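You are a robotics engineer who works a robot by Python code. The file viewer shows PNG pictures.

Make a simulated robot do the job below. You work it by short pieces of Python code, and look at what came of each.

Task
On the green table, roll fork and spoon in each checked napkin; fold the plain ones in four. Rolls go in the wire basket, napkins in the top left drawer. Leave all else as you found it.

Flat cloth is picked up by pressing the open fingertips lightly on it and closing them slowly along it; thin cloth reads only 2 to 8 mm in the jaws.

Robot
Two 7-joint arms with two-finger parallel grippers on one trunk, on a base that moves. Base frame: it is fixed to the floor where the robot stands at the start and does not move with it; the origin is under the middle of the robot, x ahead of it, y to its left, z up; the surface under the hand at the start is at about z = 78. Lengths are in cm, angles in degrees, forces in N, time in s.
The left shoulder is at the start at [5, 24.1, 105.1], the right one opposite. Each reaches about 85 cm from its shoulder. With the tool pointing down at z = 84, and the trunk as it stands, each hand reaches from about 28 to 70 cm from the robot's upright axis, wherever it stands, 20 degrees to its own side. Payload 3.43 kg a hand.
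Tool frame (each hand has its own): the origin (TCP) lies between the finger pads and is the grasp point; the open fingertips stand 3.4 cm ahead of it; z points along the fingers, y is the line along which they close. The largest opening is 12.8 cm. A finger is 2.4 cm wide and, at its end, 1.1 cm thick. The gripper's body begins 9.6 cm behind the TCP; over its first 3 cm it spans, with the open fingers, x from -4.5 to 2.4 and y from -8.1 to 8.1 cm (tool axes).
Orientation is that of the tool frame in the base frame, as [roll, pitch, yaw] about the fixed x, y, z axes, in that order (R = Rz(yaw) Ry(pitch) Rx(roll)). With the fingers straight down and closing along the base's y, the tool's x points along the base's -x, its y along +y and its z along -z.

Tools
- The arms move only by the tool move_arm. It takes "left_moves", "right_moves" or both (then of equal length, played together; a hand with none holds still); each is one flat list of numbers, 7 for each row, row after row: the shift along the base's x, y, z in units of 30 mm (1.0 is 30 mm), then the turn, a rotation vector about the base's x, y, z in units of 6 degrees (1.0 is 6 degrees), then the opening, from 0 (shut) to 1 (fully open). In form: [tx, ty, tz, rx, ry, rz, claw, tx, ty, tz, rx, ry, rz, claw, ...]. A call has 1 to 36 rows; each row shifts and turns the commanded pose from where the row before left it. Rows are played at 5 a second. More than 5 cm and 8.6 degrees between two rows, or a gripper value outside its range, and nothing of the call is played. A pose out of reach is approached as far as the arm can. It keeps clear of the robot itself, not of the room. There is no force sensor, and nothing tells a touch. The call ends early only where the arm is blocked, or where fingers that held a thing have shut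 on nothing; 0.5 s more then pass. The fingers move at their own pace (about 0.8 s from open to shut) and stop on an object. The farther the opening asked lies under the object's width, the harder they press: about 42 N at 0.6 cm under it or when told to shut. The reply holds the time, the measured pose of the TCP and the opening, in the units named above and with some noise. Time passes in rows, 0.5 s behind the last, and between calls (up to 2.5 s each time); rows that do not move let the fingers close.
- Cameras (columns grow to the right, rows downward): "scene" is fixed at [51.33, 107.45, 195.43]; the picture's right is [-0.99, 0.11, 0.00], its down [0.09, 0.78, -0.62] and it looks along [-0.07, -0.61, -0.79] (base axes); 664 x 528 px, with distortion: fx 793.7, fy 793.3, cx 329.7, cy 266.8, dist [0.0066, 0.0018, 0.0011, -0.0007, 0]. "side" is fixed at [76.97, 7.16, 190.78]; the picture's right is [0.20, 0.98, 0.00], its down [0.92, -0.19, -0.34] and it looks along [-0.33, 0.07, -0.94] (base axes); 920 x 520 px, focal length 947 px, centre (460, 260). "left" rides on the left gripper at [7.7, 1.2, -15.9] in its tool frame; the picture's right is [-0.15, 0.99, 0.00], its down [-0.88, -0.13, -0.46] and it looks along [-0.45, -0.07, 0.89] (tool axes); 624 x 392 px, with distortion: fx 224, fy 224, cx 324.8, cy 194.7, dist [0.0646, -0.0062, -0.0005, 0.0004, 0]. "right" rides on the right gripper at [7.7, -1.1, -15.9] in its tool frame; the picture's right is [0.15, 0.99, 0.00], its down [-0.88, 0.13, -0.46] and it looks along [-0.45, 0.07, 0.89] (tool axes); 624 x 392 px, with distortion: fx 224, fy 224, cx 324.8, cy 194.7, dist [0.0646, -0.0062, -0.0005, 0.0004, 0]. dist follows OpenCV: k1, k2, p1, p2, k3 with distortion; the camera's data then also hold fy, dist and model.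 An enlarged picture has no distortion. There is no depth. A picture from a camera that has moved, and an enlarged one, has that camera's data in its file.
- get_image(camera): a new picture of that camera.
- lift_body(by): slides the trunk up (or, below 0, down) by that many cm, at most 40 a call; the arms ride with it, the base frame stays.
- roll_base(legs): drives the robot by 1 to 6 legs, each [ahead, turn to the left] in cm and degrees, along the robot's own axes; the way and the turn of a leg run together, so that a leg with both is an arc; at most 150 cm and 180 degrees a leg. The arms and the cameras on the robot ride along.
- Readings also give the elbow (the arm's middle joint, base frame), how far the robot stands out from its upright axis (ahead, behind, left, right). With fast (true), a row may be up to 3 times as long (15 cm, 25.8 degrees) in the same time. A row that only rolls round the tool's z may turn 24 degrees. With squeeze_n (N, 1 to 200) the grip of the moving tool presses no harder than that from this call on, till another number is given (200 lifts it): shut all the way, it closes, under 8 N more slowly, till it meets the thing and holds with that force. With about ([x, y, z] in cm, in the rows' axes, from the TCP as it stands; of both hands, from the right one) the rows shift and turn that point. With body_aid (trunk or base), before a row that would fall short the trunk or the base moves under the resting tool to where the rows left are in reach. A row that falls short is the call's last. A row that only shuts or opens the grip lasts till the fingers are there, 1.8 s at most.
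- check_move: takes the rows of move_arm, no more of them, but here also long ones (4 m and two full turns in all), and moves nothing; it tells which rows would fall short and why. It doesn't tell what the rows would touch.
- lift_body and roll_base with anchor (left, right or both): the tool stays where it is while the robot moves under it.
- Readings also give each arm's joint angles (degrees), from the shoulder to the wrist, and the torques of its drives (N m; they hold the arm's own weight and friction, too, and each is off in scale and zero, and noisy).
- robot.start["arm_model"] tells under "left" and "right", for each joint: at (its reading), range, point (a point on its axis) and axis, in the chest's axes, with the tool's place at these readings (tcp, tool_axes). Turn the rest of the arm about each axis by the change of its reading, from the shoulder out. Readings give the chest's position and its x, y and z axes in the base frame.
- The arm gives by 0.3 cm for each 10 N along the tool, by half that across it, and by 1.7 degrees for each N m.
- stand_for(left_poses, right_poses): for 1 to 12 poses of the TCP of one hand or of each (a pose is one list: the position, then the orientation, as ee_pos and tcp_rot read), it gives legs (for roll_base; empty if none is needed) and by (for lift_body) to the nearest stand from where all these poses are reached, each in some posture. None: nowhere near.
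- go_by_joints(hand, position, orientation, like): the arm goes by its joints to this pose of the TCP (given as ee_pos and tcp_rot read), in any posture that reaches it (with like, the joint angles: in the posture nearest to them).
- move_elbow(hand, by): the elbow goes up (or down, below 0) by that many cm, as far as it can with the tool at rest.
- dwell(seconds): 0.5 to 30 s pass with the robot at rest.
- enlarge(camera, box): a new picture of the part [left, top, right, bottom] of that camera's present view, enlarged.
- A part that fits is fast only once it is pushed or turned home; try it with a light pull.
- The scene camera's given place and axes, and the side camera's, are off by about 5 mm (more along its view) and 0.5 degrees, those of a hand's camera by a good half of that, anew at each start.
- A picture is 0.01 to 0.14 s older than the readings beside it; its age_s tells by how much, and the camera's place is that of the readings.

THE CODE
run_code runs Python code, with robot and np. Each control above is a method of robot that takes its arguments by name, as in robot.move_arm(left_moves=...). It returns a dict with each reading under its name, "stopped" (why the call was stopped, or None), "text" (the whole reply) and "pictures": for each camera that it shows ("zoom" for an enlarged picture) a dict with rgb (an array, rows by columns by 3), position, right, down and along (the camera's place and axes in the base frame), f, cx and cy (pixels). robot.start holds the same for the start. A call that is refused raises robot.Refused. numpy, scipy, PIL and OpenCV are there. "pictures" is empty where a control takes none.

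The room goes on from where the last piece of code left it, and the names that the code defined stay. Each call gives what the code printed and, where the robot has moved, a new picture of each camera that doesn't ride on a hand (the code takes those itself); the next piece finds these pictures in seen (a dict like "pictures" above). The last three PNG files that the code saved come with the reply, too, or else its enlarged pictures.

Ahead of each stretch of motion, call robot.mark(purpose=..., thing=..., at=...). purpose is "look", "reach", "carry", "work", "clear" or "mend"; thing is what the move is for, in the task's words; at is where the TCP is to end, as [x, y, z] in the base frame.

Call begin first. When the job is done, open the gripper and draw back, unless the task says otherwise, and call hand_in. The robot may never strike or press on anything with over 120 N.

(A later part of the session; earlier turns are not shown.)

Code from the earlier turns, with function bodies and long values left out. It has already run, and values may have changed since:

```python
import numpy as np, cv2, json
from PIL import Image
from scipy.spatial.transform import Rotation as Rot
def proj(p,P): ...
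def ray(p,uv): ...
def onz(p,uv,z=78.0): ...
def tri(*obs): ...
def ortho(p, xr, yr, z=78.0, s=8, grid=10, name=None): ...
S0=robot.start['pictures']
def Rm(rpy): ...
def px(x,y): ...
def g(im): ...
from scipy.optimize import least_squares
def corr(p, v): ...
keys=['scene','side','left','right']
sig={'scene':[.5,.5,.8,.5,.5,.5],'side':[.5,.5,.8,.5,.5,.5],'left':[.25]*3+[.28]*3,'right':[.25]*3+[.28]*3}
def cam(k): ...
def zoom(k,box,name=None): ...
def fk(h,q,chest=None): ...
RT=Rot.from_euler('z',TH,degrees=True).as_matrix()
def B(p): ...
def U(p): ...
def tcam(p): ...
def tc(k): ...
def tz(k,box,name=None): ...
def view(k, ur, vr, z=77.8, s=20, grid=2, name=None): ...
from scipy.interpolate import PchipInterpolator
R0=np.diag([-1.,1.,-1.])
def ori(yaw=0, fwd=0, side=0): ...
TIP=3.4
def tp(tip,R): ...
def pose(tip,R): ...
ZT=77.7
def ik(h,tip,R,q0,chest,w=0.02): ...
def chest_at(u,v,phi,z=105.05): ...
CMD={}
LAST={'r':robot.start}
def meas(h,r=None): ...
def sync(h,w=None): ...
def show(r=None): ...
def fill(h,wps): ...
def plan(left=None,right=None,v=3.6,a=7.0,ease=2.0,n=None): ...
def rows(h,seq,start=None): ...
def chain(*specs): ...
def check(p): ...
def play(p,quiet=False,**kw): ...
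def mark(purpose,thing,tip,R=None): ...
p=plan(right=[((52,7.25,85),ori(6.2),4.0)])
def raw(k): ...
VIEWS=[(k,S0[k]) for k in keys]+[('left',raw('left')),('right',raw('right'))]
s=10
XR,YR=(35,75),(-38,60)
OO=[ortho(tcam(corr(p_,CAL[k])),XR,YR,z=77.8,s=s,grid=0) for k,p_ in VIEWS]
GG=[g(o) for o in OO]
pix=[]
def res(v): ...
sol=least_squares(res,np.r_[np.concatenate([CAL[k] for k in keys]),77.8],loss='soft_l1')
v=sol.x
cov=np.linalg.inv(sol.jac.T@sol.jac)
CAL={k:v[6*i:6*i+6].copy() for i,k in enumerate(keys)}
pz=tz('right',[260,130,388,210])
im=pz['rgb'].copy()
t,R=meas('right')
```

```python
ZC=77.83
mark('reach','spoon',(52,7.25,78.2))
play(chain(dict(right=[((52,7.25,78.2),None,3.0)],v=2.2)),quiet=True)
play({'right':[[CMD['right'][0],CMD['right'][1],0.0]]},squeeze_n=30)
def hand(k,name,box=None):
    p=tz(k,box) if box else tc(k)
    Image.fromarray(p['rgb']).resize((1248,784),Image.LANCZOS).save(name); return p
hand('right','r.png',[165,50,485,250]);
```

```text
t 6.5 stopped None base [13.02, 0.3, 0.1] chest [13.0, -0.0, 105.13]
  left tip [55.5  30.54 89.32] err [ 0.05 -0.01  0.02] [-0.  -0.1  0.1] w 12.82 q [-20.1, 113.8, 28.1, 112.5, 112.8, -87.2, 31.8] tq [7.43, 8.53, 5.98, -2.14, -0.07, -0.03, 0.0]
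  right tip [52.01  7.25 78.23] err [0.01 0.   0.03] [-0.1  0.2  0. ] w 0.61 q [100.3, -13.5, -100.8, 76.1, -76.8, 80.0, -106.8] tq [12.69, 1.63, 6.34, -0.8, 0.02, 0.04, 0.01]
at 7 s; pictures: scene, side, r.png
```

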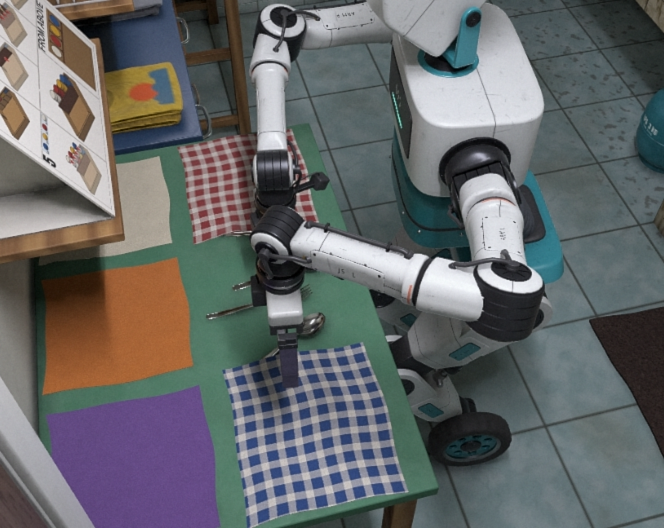

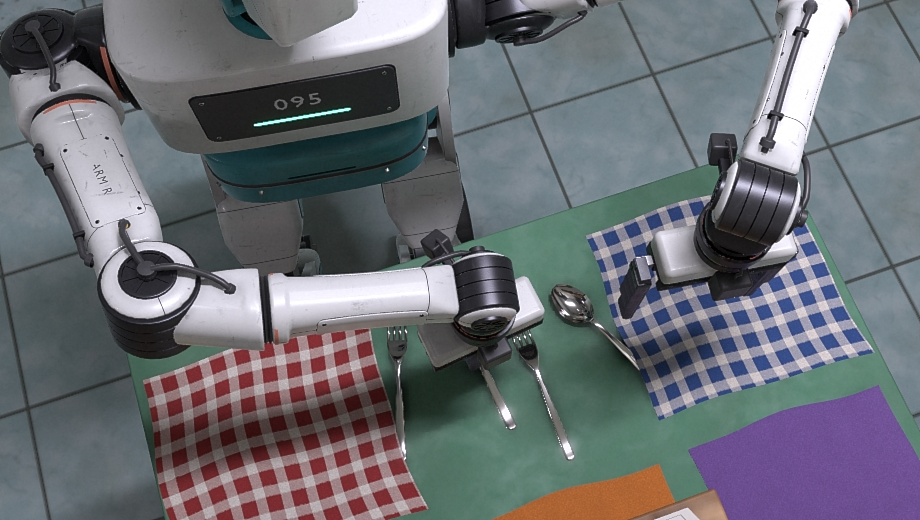

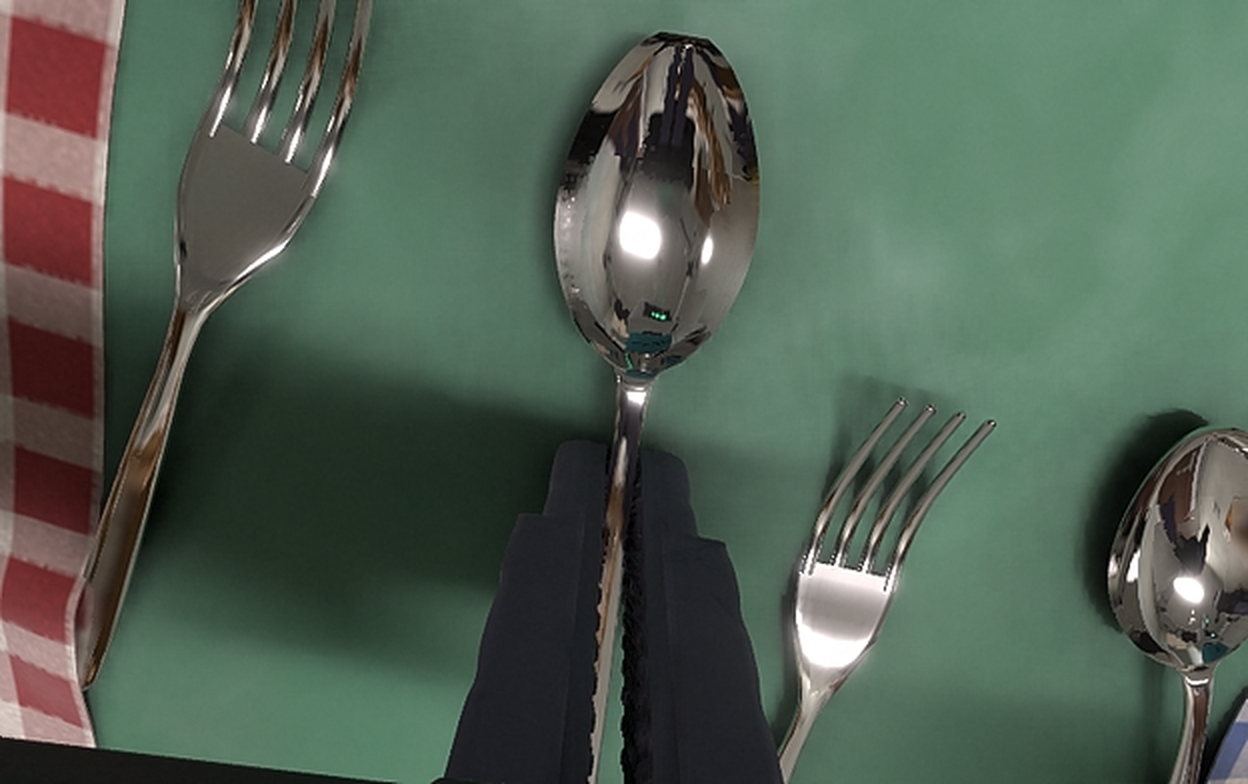

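```python
tgt=(49.5,-17.8,78.5)
mark('carry','spoon',tgt)
p=chain(dict(right=[((52,6.5,82.0),ori(4)),((50.7,-6,84),ori(-42)),((49.5,-17.0,81.5),ori(-88)),(tgt,ori(-90))]))
check(p); play(p)
hand('right','r.png',[165,50,485,250]);
```

```text
check: 18 rows; every row is in reach
t 10.5 stopped None base [13.02, 0.3, 0.1] chest [13.0, -0.0, 105.13]
  left tip [55.5  30.54 89.32] err [ 0.05 -0.01  0.02] [-0.  -0.1  0.1] w 12.82 q [-20.1, 113.7, 28.1, 112.5, 112.8, -87.2, 31.8] tq [7.53, 8.98, 6.17, -2.27, -0.05, -0.05, -0.03]
  right tip [ 49.58 -17.82  78.49] err [ 0.08 -0.02 -0.01] [0.1 0.2 0. ] w 0.61 q [111.4, 30.8, -113.5, 114.9, -77.6, 71.7, -19.7] tq [12.03, -0.05, 6.1, -0.79, -0.01, -0.07, 0.0]
at 10 s; pictures: scene, side, r.png
```

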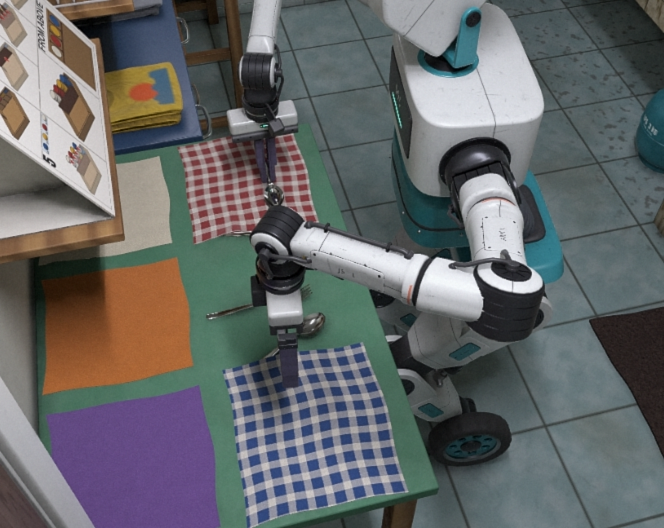

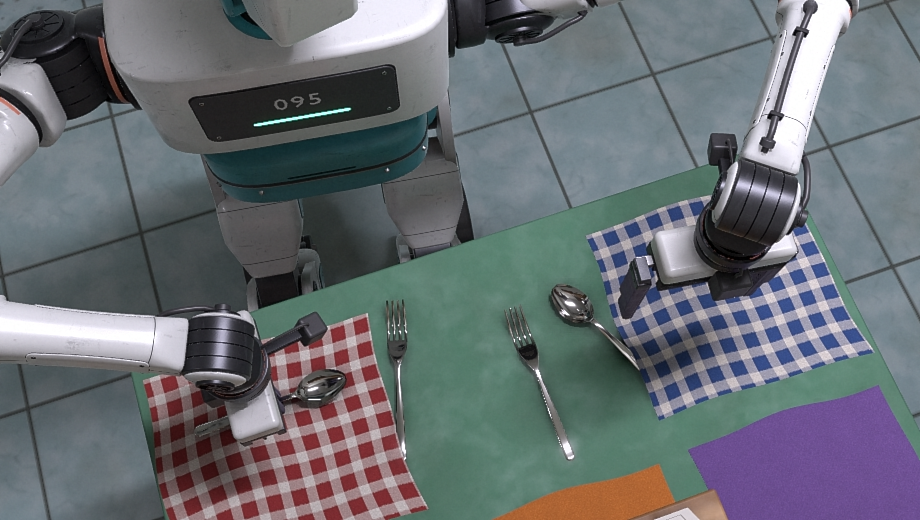

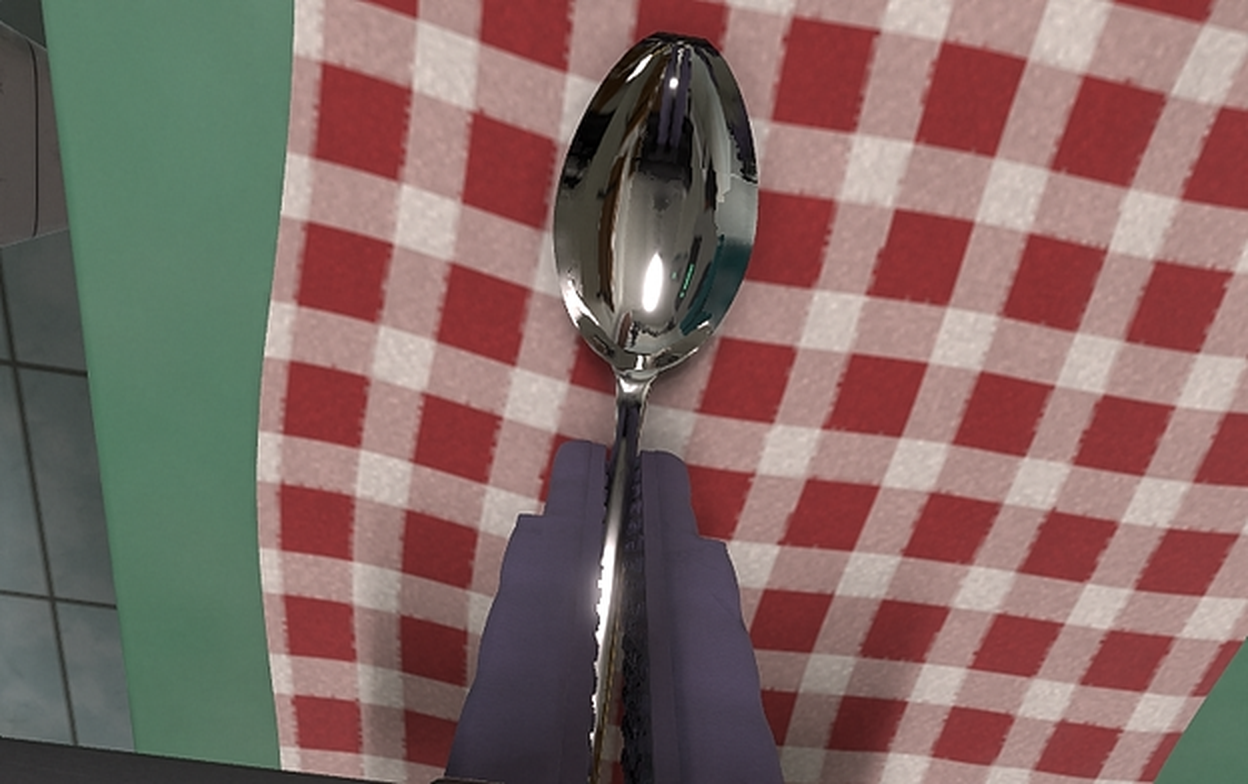

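```python
def grip(w,**kw):
    return play({h:[[CMD[h][0],CMD[h][1],x]] for h,x in w.items()},**kw)
mark('clear','spoon',(49.5,-17.8,82))
grip({'right':2.6},quiet=True)
mark('reach','fork',(51.6,-2.7,78.3))
p=chain(dict(right=[((49.5,-17.6,81.5),ori(-90)),((50.5,-10,83.5),ori(-52)),((51.6,-2.9,81.5),ori(-13.9))]))
play(p)
pz=hand('right','r.png',[165,50,485,250]);
ortho(tc('right'),(38,70),(-34,8),z=78.8,s=24,grid=2,name='o1.png');
```

```text
t 14.5 stopped None base [13.02, 0.3, 0.1] chest [12.99, -0.0, 104.96]
  left tip [55.5  30.54 89.32] err [ 0.05 -0.01  0.02] [-0.  -0.1 -0. ] w 12.82 q [-19.9, 113.9, 28.2, 112.4, 113.0, -87.4, 31.7] tq [7.16, 8.05, 6.21, -2.24, -0.03, -0.01, -0.04]
  right tip [51.66 -2.89 81.56] err [0.06 0.01 0.06] [-0.2 -0.1 -0.2] w 2.63 q [106.2, 5.4, -100.6, 95.1, -74.6, 80.1, -87.1] tq [13.42, 1.67, 6.31, -0.93, -0.07, -0.07, 0.03]
at 15 s; pictures: scene, side, r.png, o1.png
```

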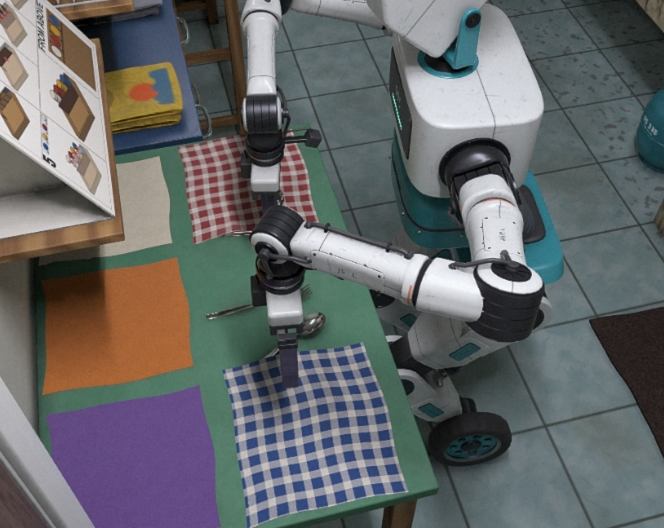

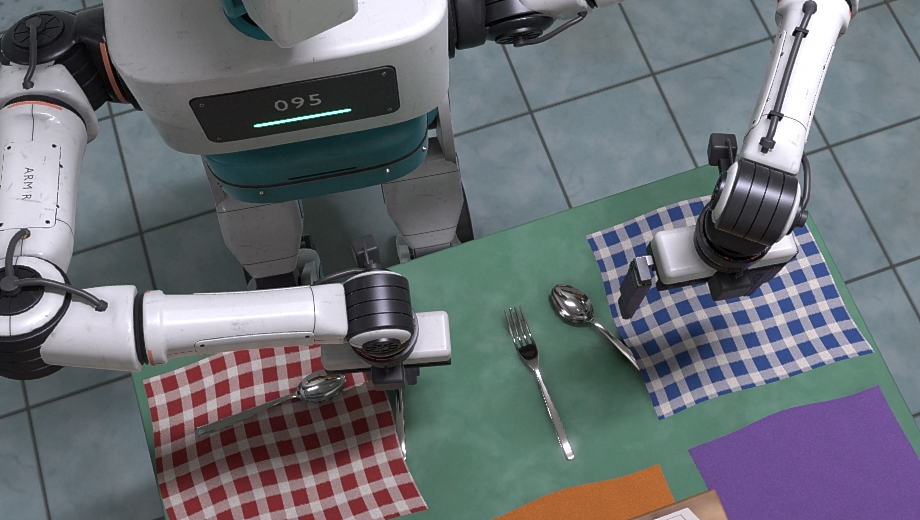

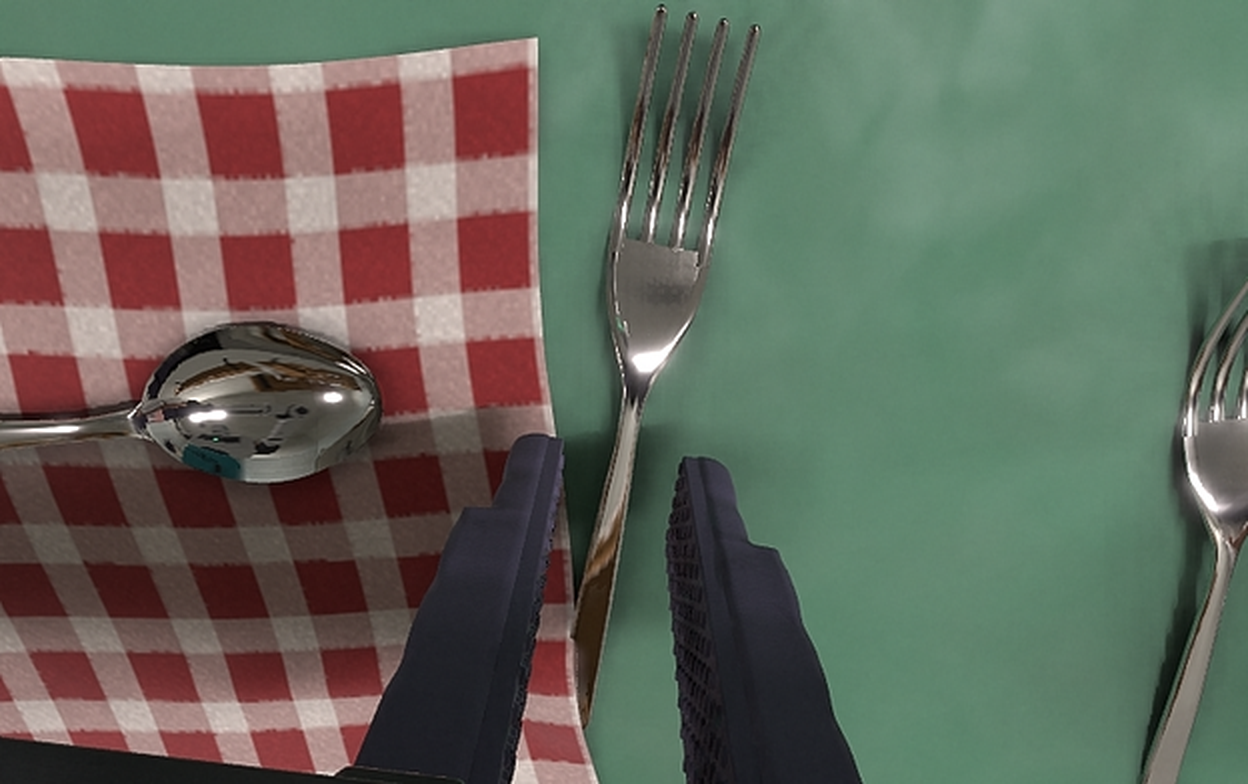

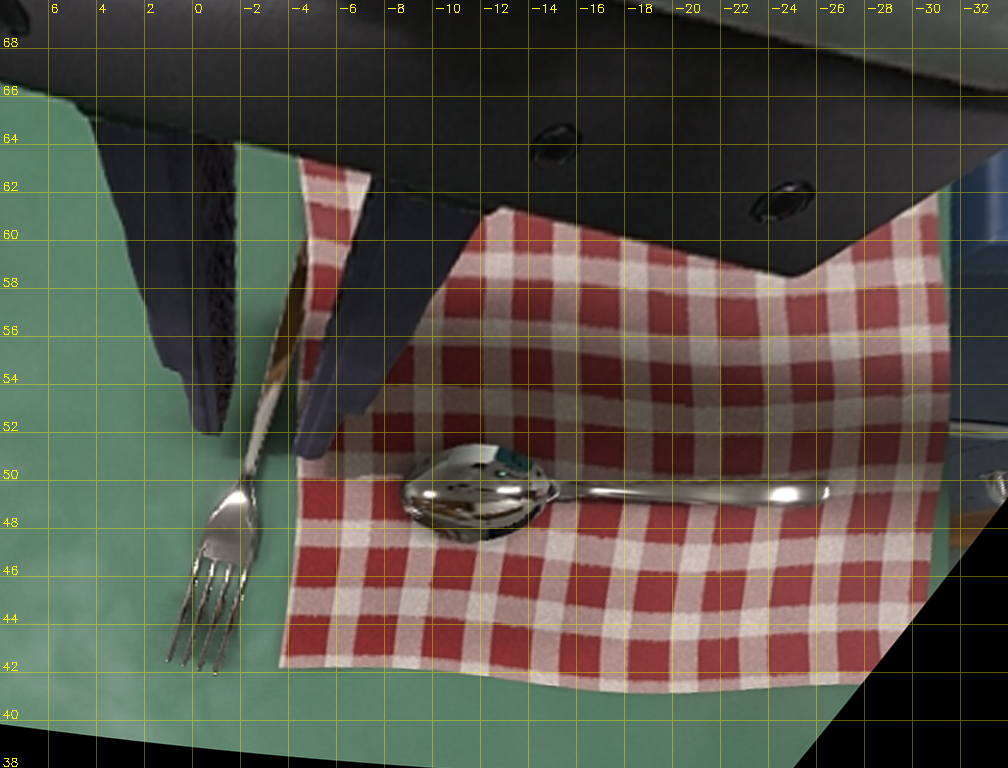

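```python
mark('reach','fork',(51.6,-2.7,78.3))
play(chain(dict(right=[((51.6,-2.7,78.3),None,2.2)],v=2)),quiet=True)
r=grip({'right':0.0},quiet=True); print(r['right_grip_width'])
assert 0.3<r['right_grip_width']<1.0
tgt=(49.45,-17.3,79.6)
mark('carry','fork',tgt)
p=chain(dict(right=[((51.2,-1.2,78.9),ori(-11)),((51,-2.0,82.5),ori(-18)),((50.2,-9,84.2),ori(-54)),((49.45,-16.8,82.5),ori(-88)),(tgt,ori(-90))],v=3.0))
play(p)
hand('right','r.png',[165,50,485,250]);
```

```text
0.65
t 20.3 stopped None base [13.02, 0.3, 0.1] chest [13.0, -0.0, 104.96]
  left tip [55.5  30.54 89.32] err [ 0.05 -0.01  0.02] [-0.  -0.1  0.1] w 12.82 q [-19.9, 113.8, 28.2, 112.4, 112.9, -87.4, 31.7] tq [7.34, 8.69, 5.95, -2.29, -0.05, 0.02, -0.01]
  right tip [ 49.49 -17.31  79.57] err [ 0.04 -0.01 -0.03] [-0.2  0.1  0.1] w 0.65 q [112.9, 29.9, -112.6, 114.7, -75.7, 72.8, -19.5] tq [12.08, 0.06, 6.23, -1.33, 0.12, 0.09, -0.04]
at 20 s; pictures: scene, side, r.png
```

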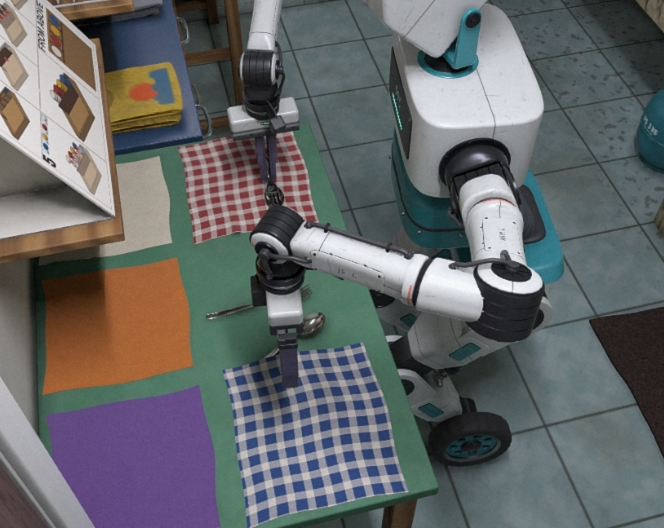

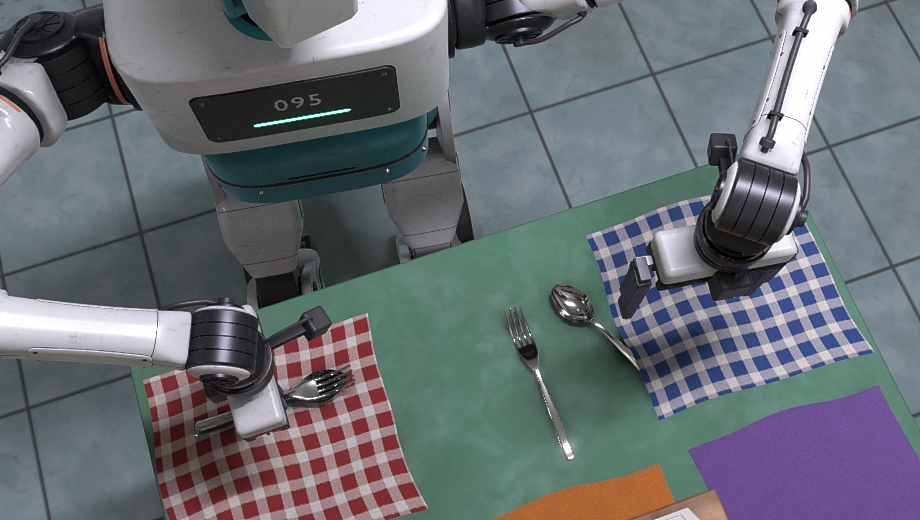

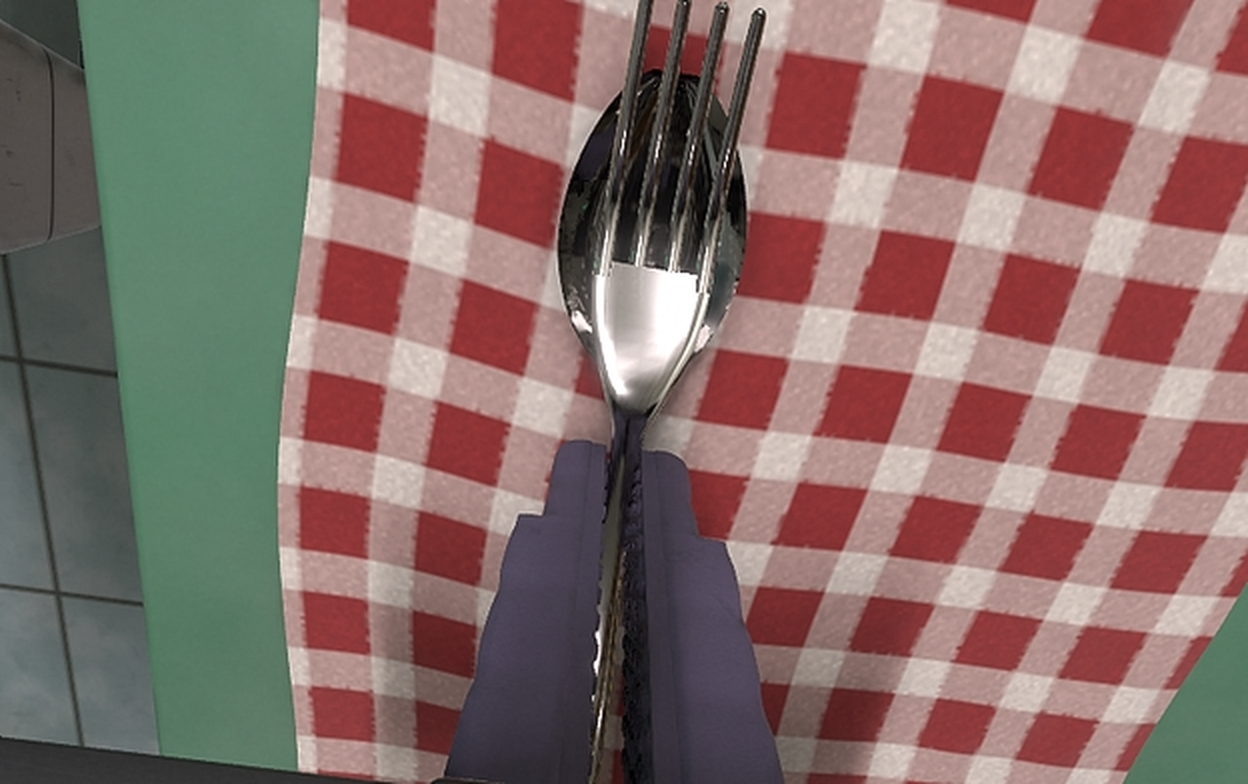

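```python
mark('clear','fork',(49.45,-17.3,83))
grip({'right':2.2},quiet=True)
mark('reach','red checked napkin',(42.5,-29,78))
play(chain(dict(right=[((49.3,-17.6,82.5),),((46,-23,84),),((42.5,-29,82),None,3.0)])))
hand('right','r.png');
view('side',(38,70),(-36,0),z=78.0,s=24,name='o1.png')
hand('left','l.png',[200,90,400,215]);
```

```text
t 22.8 stopped None base [13.02, 0.3, 0.1] chest [13.0, 0.0, 105.04]
  left tip [55.5  30.54 89.31] err [ 0.05 -0.01  0.01] [-0.  -0.1  0.1] w 12.82 q [-20.0, 113.8, 28.1, 112.4, 112.9, -87.3, 31.8] tq [7.26, 8.83, 6.03, -2.36, -0.02, -0.05, -0.02]
  right tip [ 42.57 -28.97  82.01] err [0.07 0.03 0.01] [ 0.   0.1 -0.2] w 2.84 q [121.0, 58.7, -115.7, 131.8, -77.2, 80.9, -29.3] tq [9.34, -3.37, 5.64, -0.83, 0.1, 0.06, 0.03]
at 23 s; pictures: scene, side, r.png, o1.png, l.png
```

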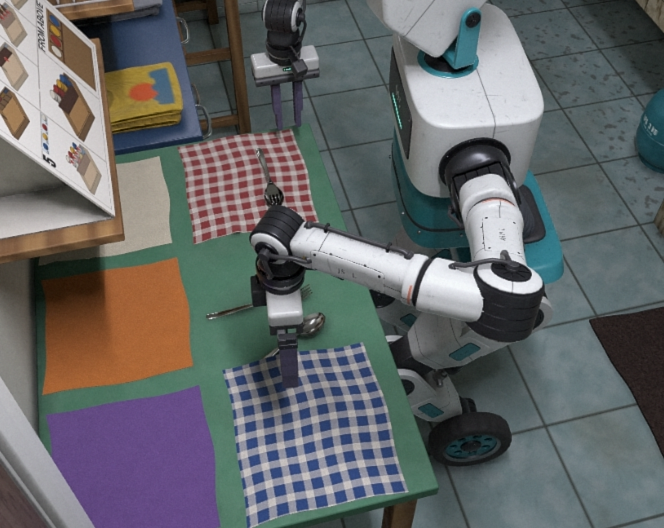

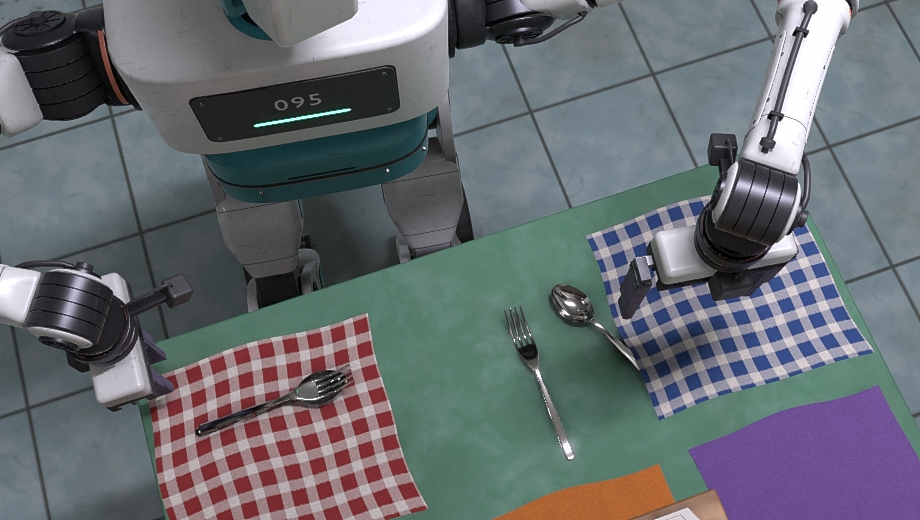

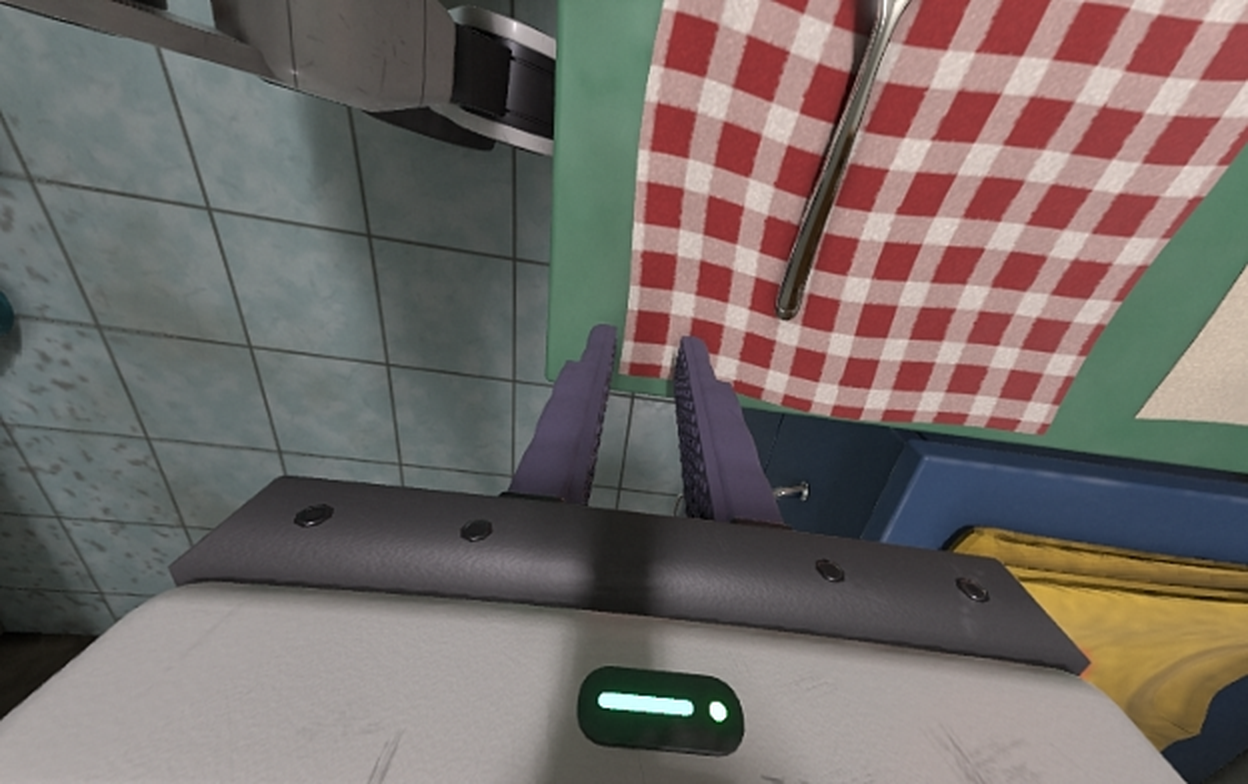

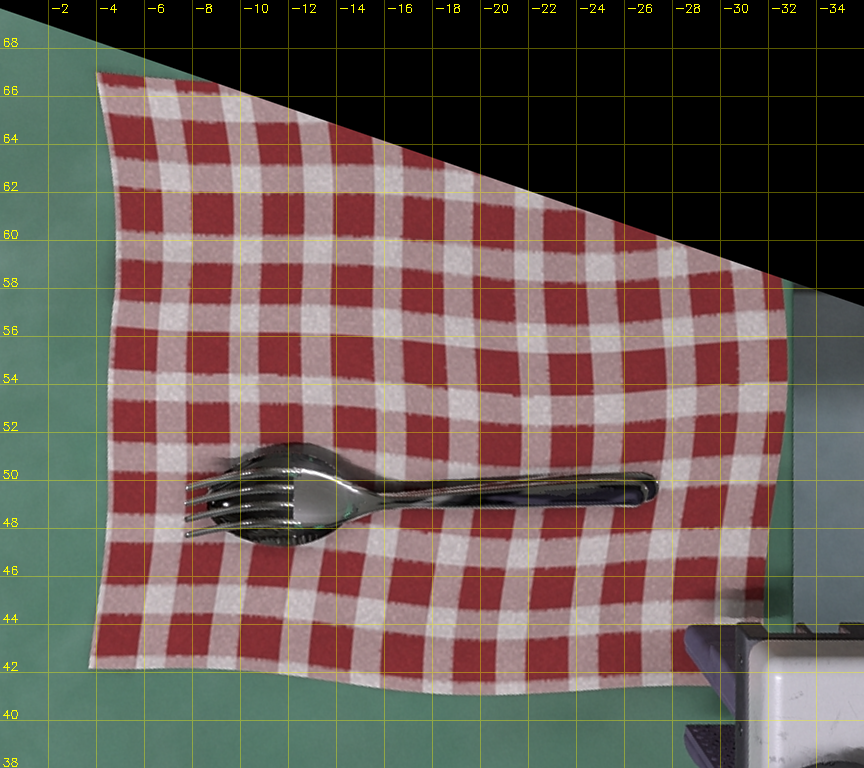

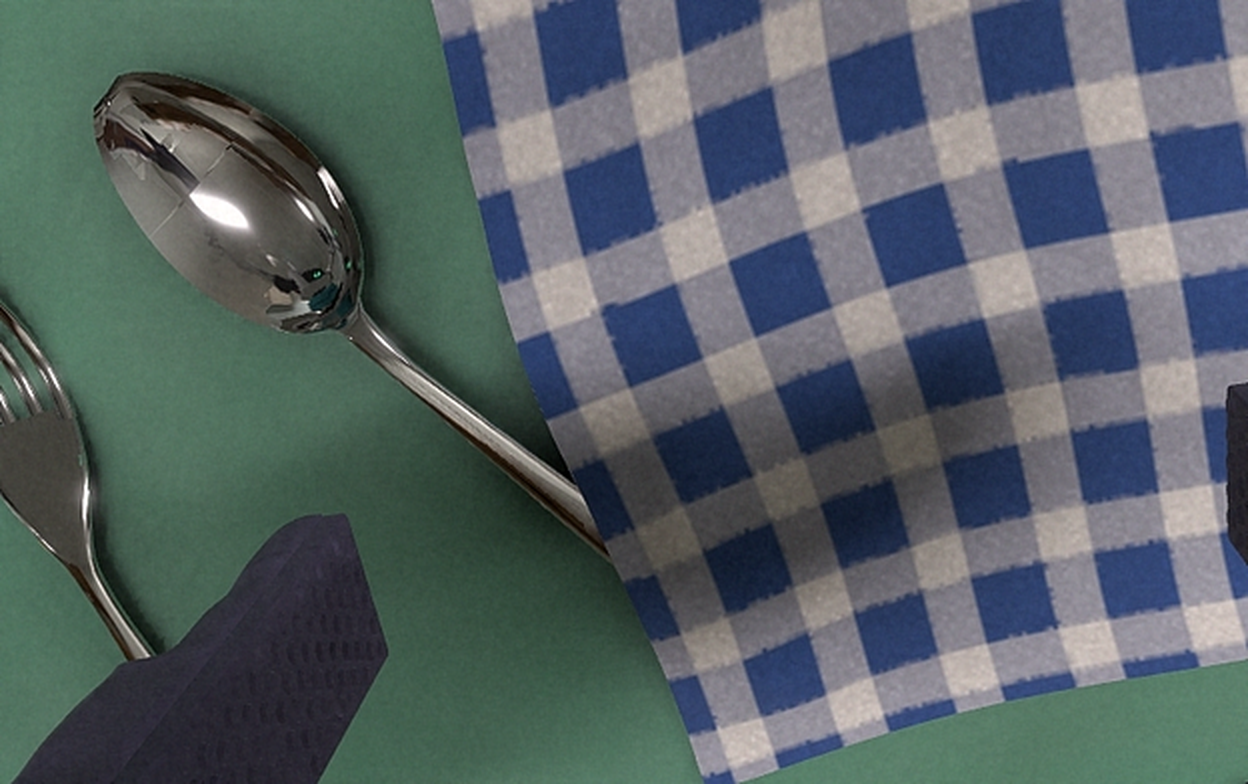

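```python
def chest_now():
    r=LAST['r']; return (U(r['chest position']),RT.T@np.array(r['chest axes']).T)
ch=chest_now(); q0=np.array(LAST['r']['left_joint angles'])
q1,e=ik('left',(43,-6.3,84),ori(-90),np.array([108,10,-103,117,100,-80,23.]),ch); print(q1.round(0),e)
for t in np.linspace(0,1,11):
    p_,R_,pts_,_=fk('left',q0+(q1-q0)*t,ch); print(round(t,1),(p_+3.4*R_[:,2]).round(1),R_[:,2].round(2),'elbow',pts_[3].round(0),'wrist',pts_[5].round(0))
```

```text
[110.  13. -96. 116. 107. -81.  18.] 0.00013183763837176118
0.0 [55.5 30.5 89.3] [-0.  0. -1.] elbow [ 31.  48. 117.] wrist [ 56.  30. 116.]
0.1 [54.7 31.6 87.7] [ 0.02 -0.15 -0.99] elbow [ 28.  51. 113.] wrist [ 54.  36. 114.]
0.2 [54.4 29.5 85.7] [ 0.03 -0.31 -0.95] elbow [ 27.  52. 107.] wrist [ 54.  38. 111.]
0.3 [54.6 24.6 84.2] [ 0.01 -0.47 -0.88] elbow [ 29.  51. 102.] wrist [ 54.  37. 108.]
0.4 [54.7 17.7 84. ] [-0.04 -0.58 -0.81] elbow [32. 50. 98.] wrist [ 56.  33. 106.]
0.5 [53.9 10.1 85.1] [-0.12 -0.64 -0.76] elbow [36. 47. 96.] wrist [ 57.  27. 106.]
0.6 [51.8  2.8 86.7] [-0.21 -0.63 -0.75] elbow [42. 43. 96.] wrist [ 57.  20. 107.]
0.7 [48.4 -3.  87.8] [-0.27 -0.55 -0.79] elbow [46. 38. 98.] wrist [ 56.  12. 109.]
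0.8 [45.  -6.6 87.6] [-0.27 -0.4  -0.87] elbow [ 50.  33. 103.] wrist [ 52.   4. 111.]
0.9 [42.7 -7.7 86.1] [-0.18 -0.21 -0.96] elbow [ 51.  28. 109.] wrist [ 48.  -2. 112.]
1.0 [43.  -6.3 84. ] [ 0. -0. -1.] elbow [ 51.  23. 115.] wrist [ 43.  -6. 111.]
at 23 s; pictures: none, as the robot has not moved
```

```python
mark('reach','red checked napkin',(43,-6.3,78))
ps_=pose((43,-6.3,85),ori(-90))
LAST['r']=robot.go_by_joints(hand='left',position=ps_[:3],orientation=ps_[3:],like=[float(x) for x in q1]); print(LAST['r']['text'])
sync('left'); show()
hand('left','l.png');
```

```text
t: 27.4
left_ee_pos: [43.51, -0.22, 88.38]
left_tcp_rot: [-180.0, 0.1, 97.9]
left_grip_width: 12.82
left_joint angles: [108.8, 13.8, -93.1, 115.5, 107.1, -83.5, 18.2]
left_joint torques: [11.12, 1.17, 6.58, -2.23, 0.03, 0.0, -0.06]
left_elbow: [47.0, 29.6, 114.7]
right_ee_pos: [46.18, -22.75, 85.4]
right_tcp_rot: [-179.8, 0.0, 97.8]
right_grip_width: 2.84
right_joint angles: [121.1, 58.6, -115.7, 131.8, -77.2, 80.8, -29.2]
right_joint torques: [9.33, -2.42, 5.75, -0.88, 0.12, 0.09, -0.02]
right_elbow: [33.6, -49.6, 113.4]
trunk travel left (down, up): [-22.2, 17.9]
robot x, y, heading: [13.02, 0.3, 0.1]
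stands out: [40.0, 28.0, 35.0, 56.0]
chest position: [12.99, -0.01, 105.02]
chest axes: [[1.0, 0.0, 0.0001], [0.0, 1.0, 0.0001], [-0.0001, -0.0001, 1.0]]
t 27.4 stopped None base [13.02, 0.3, 0.1] chest [12.99, -0.01, 105.02]
  left tip [43.06 -6.28 84.98] err [0. 0. 0.] [0. 0. 0.] w 12.82 q [108.8, 13.8, -93.1, 115.5, 107.1, -83.5, 18.2] tq [11.12, 1.17, 6.58, -2.23, 0.03, 0.0, -0.06]
  right tip [ 42.55 -28.96  82.  ] err [0.05 0.04 0.  ] [ 0.   0.2 -0.2] w 2.84 q [121.1, 58.6, -115.7, 131.8, -77.2, 80.8, -29.2] tq [9.33, -2.42, 5.75, -0.88, 0.12, 0.09, -0.02]
at 27 s; pictures: scene, side, l.png
```

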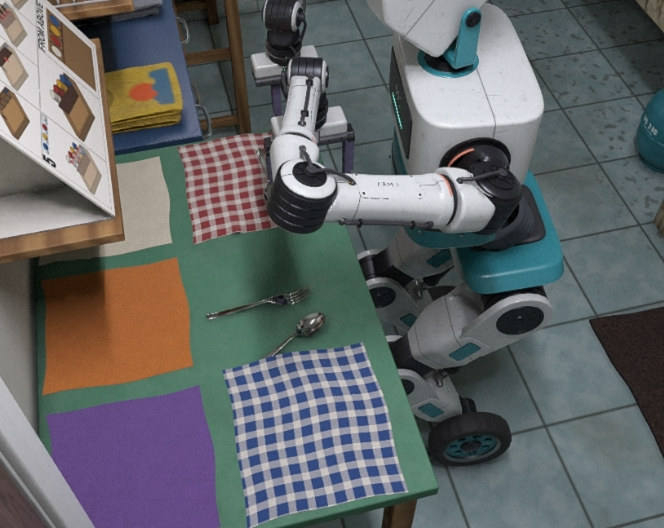

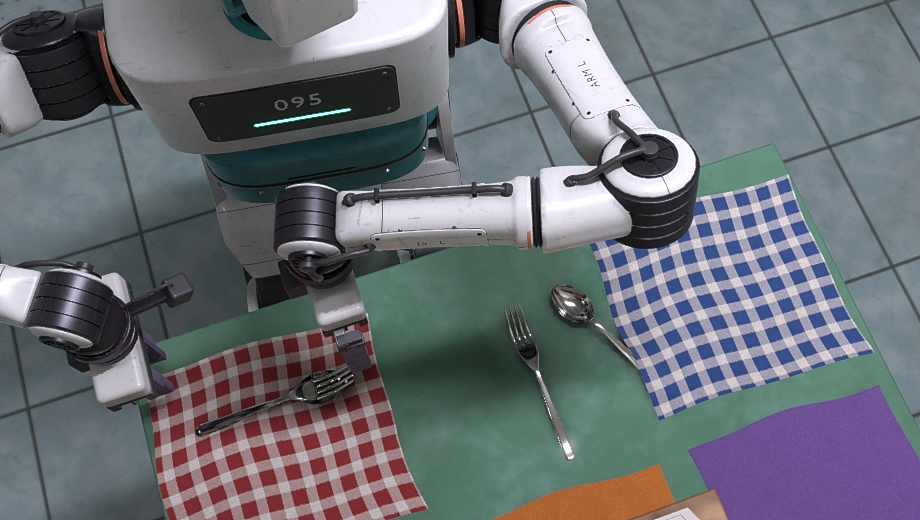

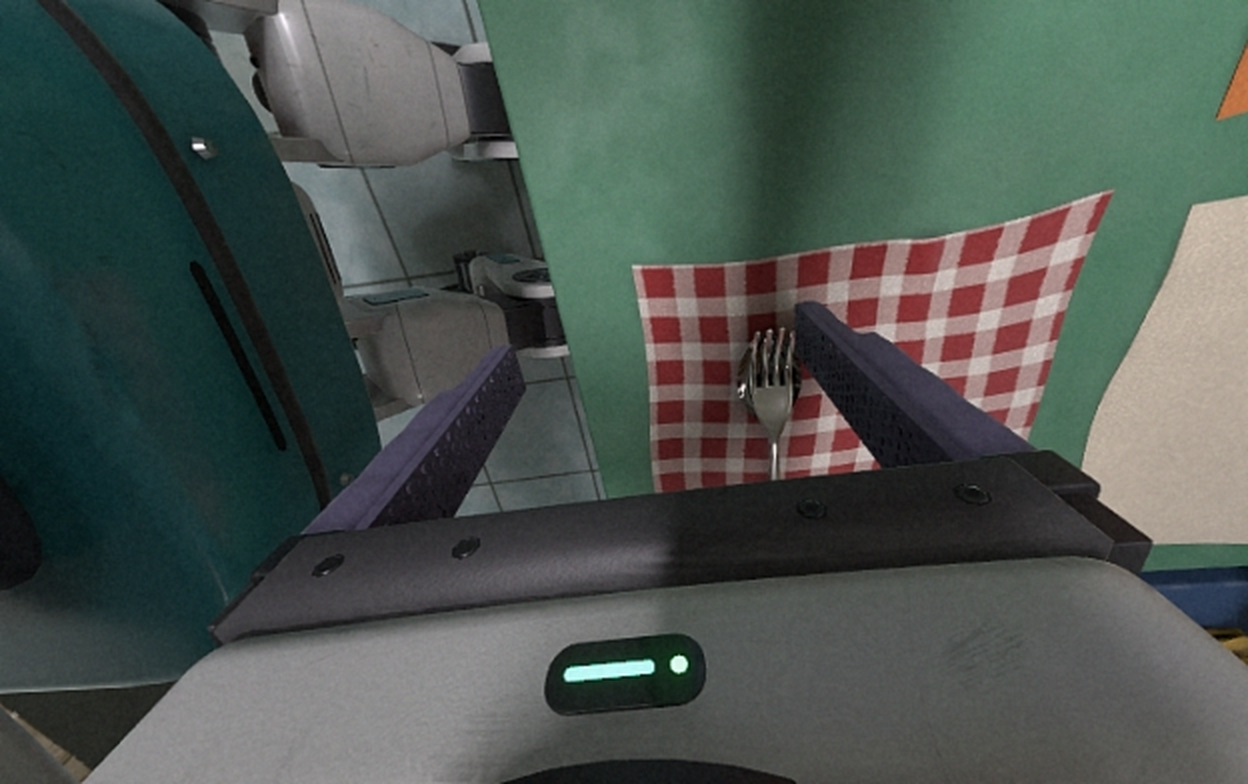

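```python
mark('reach','red checked napkin',(43.7,-6.2,77.8))
play(chain(dict(left=[((43.6,-6.2,80.5),ori(-90),3.0),((43.7,-6.2,77.8),None,2.2)],right=[((42.9,-29.2,80),None,2.4),((42.95,-29.2,77.8),None,2.2)],v=1.6)))
hand('left','l.png',[245,110,405,210]);hand('right','r.png',[245,110,405,210]);
```

```text
t 29.0 stopped None base [13.01, 0.3, 0.1] chest [12.91, 0.03, 105.03]
  left tip [43.64 -6.21 78.1 ] err [-0.06 -0.01  0.3 ] [0.2 0.  0.2] w 2.23 q [101.8, 12.8, -100.2, 116.0, 97.3, -78.4, 19.6] tq [9.78, -0.27, 4.29, -1.39, -0.52, 0.23, -0.02]
  right tip [ 43.   -29.18  78.13] err [0.05 0.02 0.33] [-0.1  0.  -0.3] w 2.23 q [116.7, 57.8, -119.9, 131.4, -83.8, 75.9, -28.6] tq [6.48, -3.33, 3.87, -0.32, 0.09, -0.25, -0.05]
at 29 s; pictures: scene, side, l.png, r.png
```

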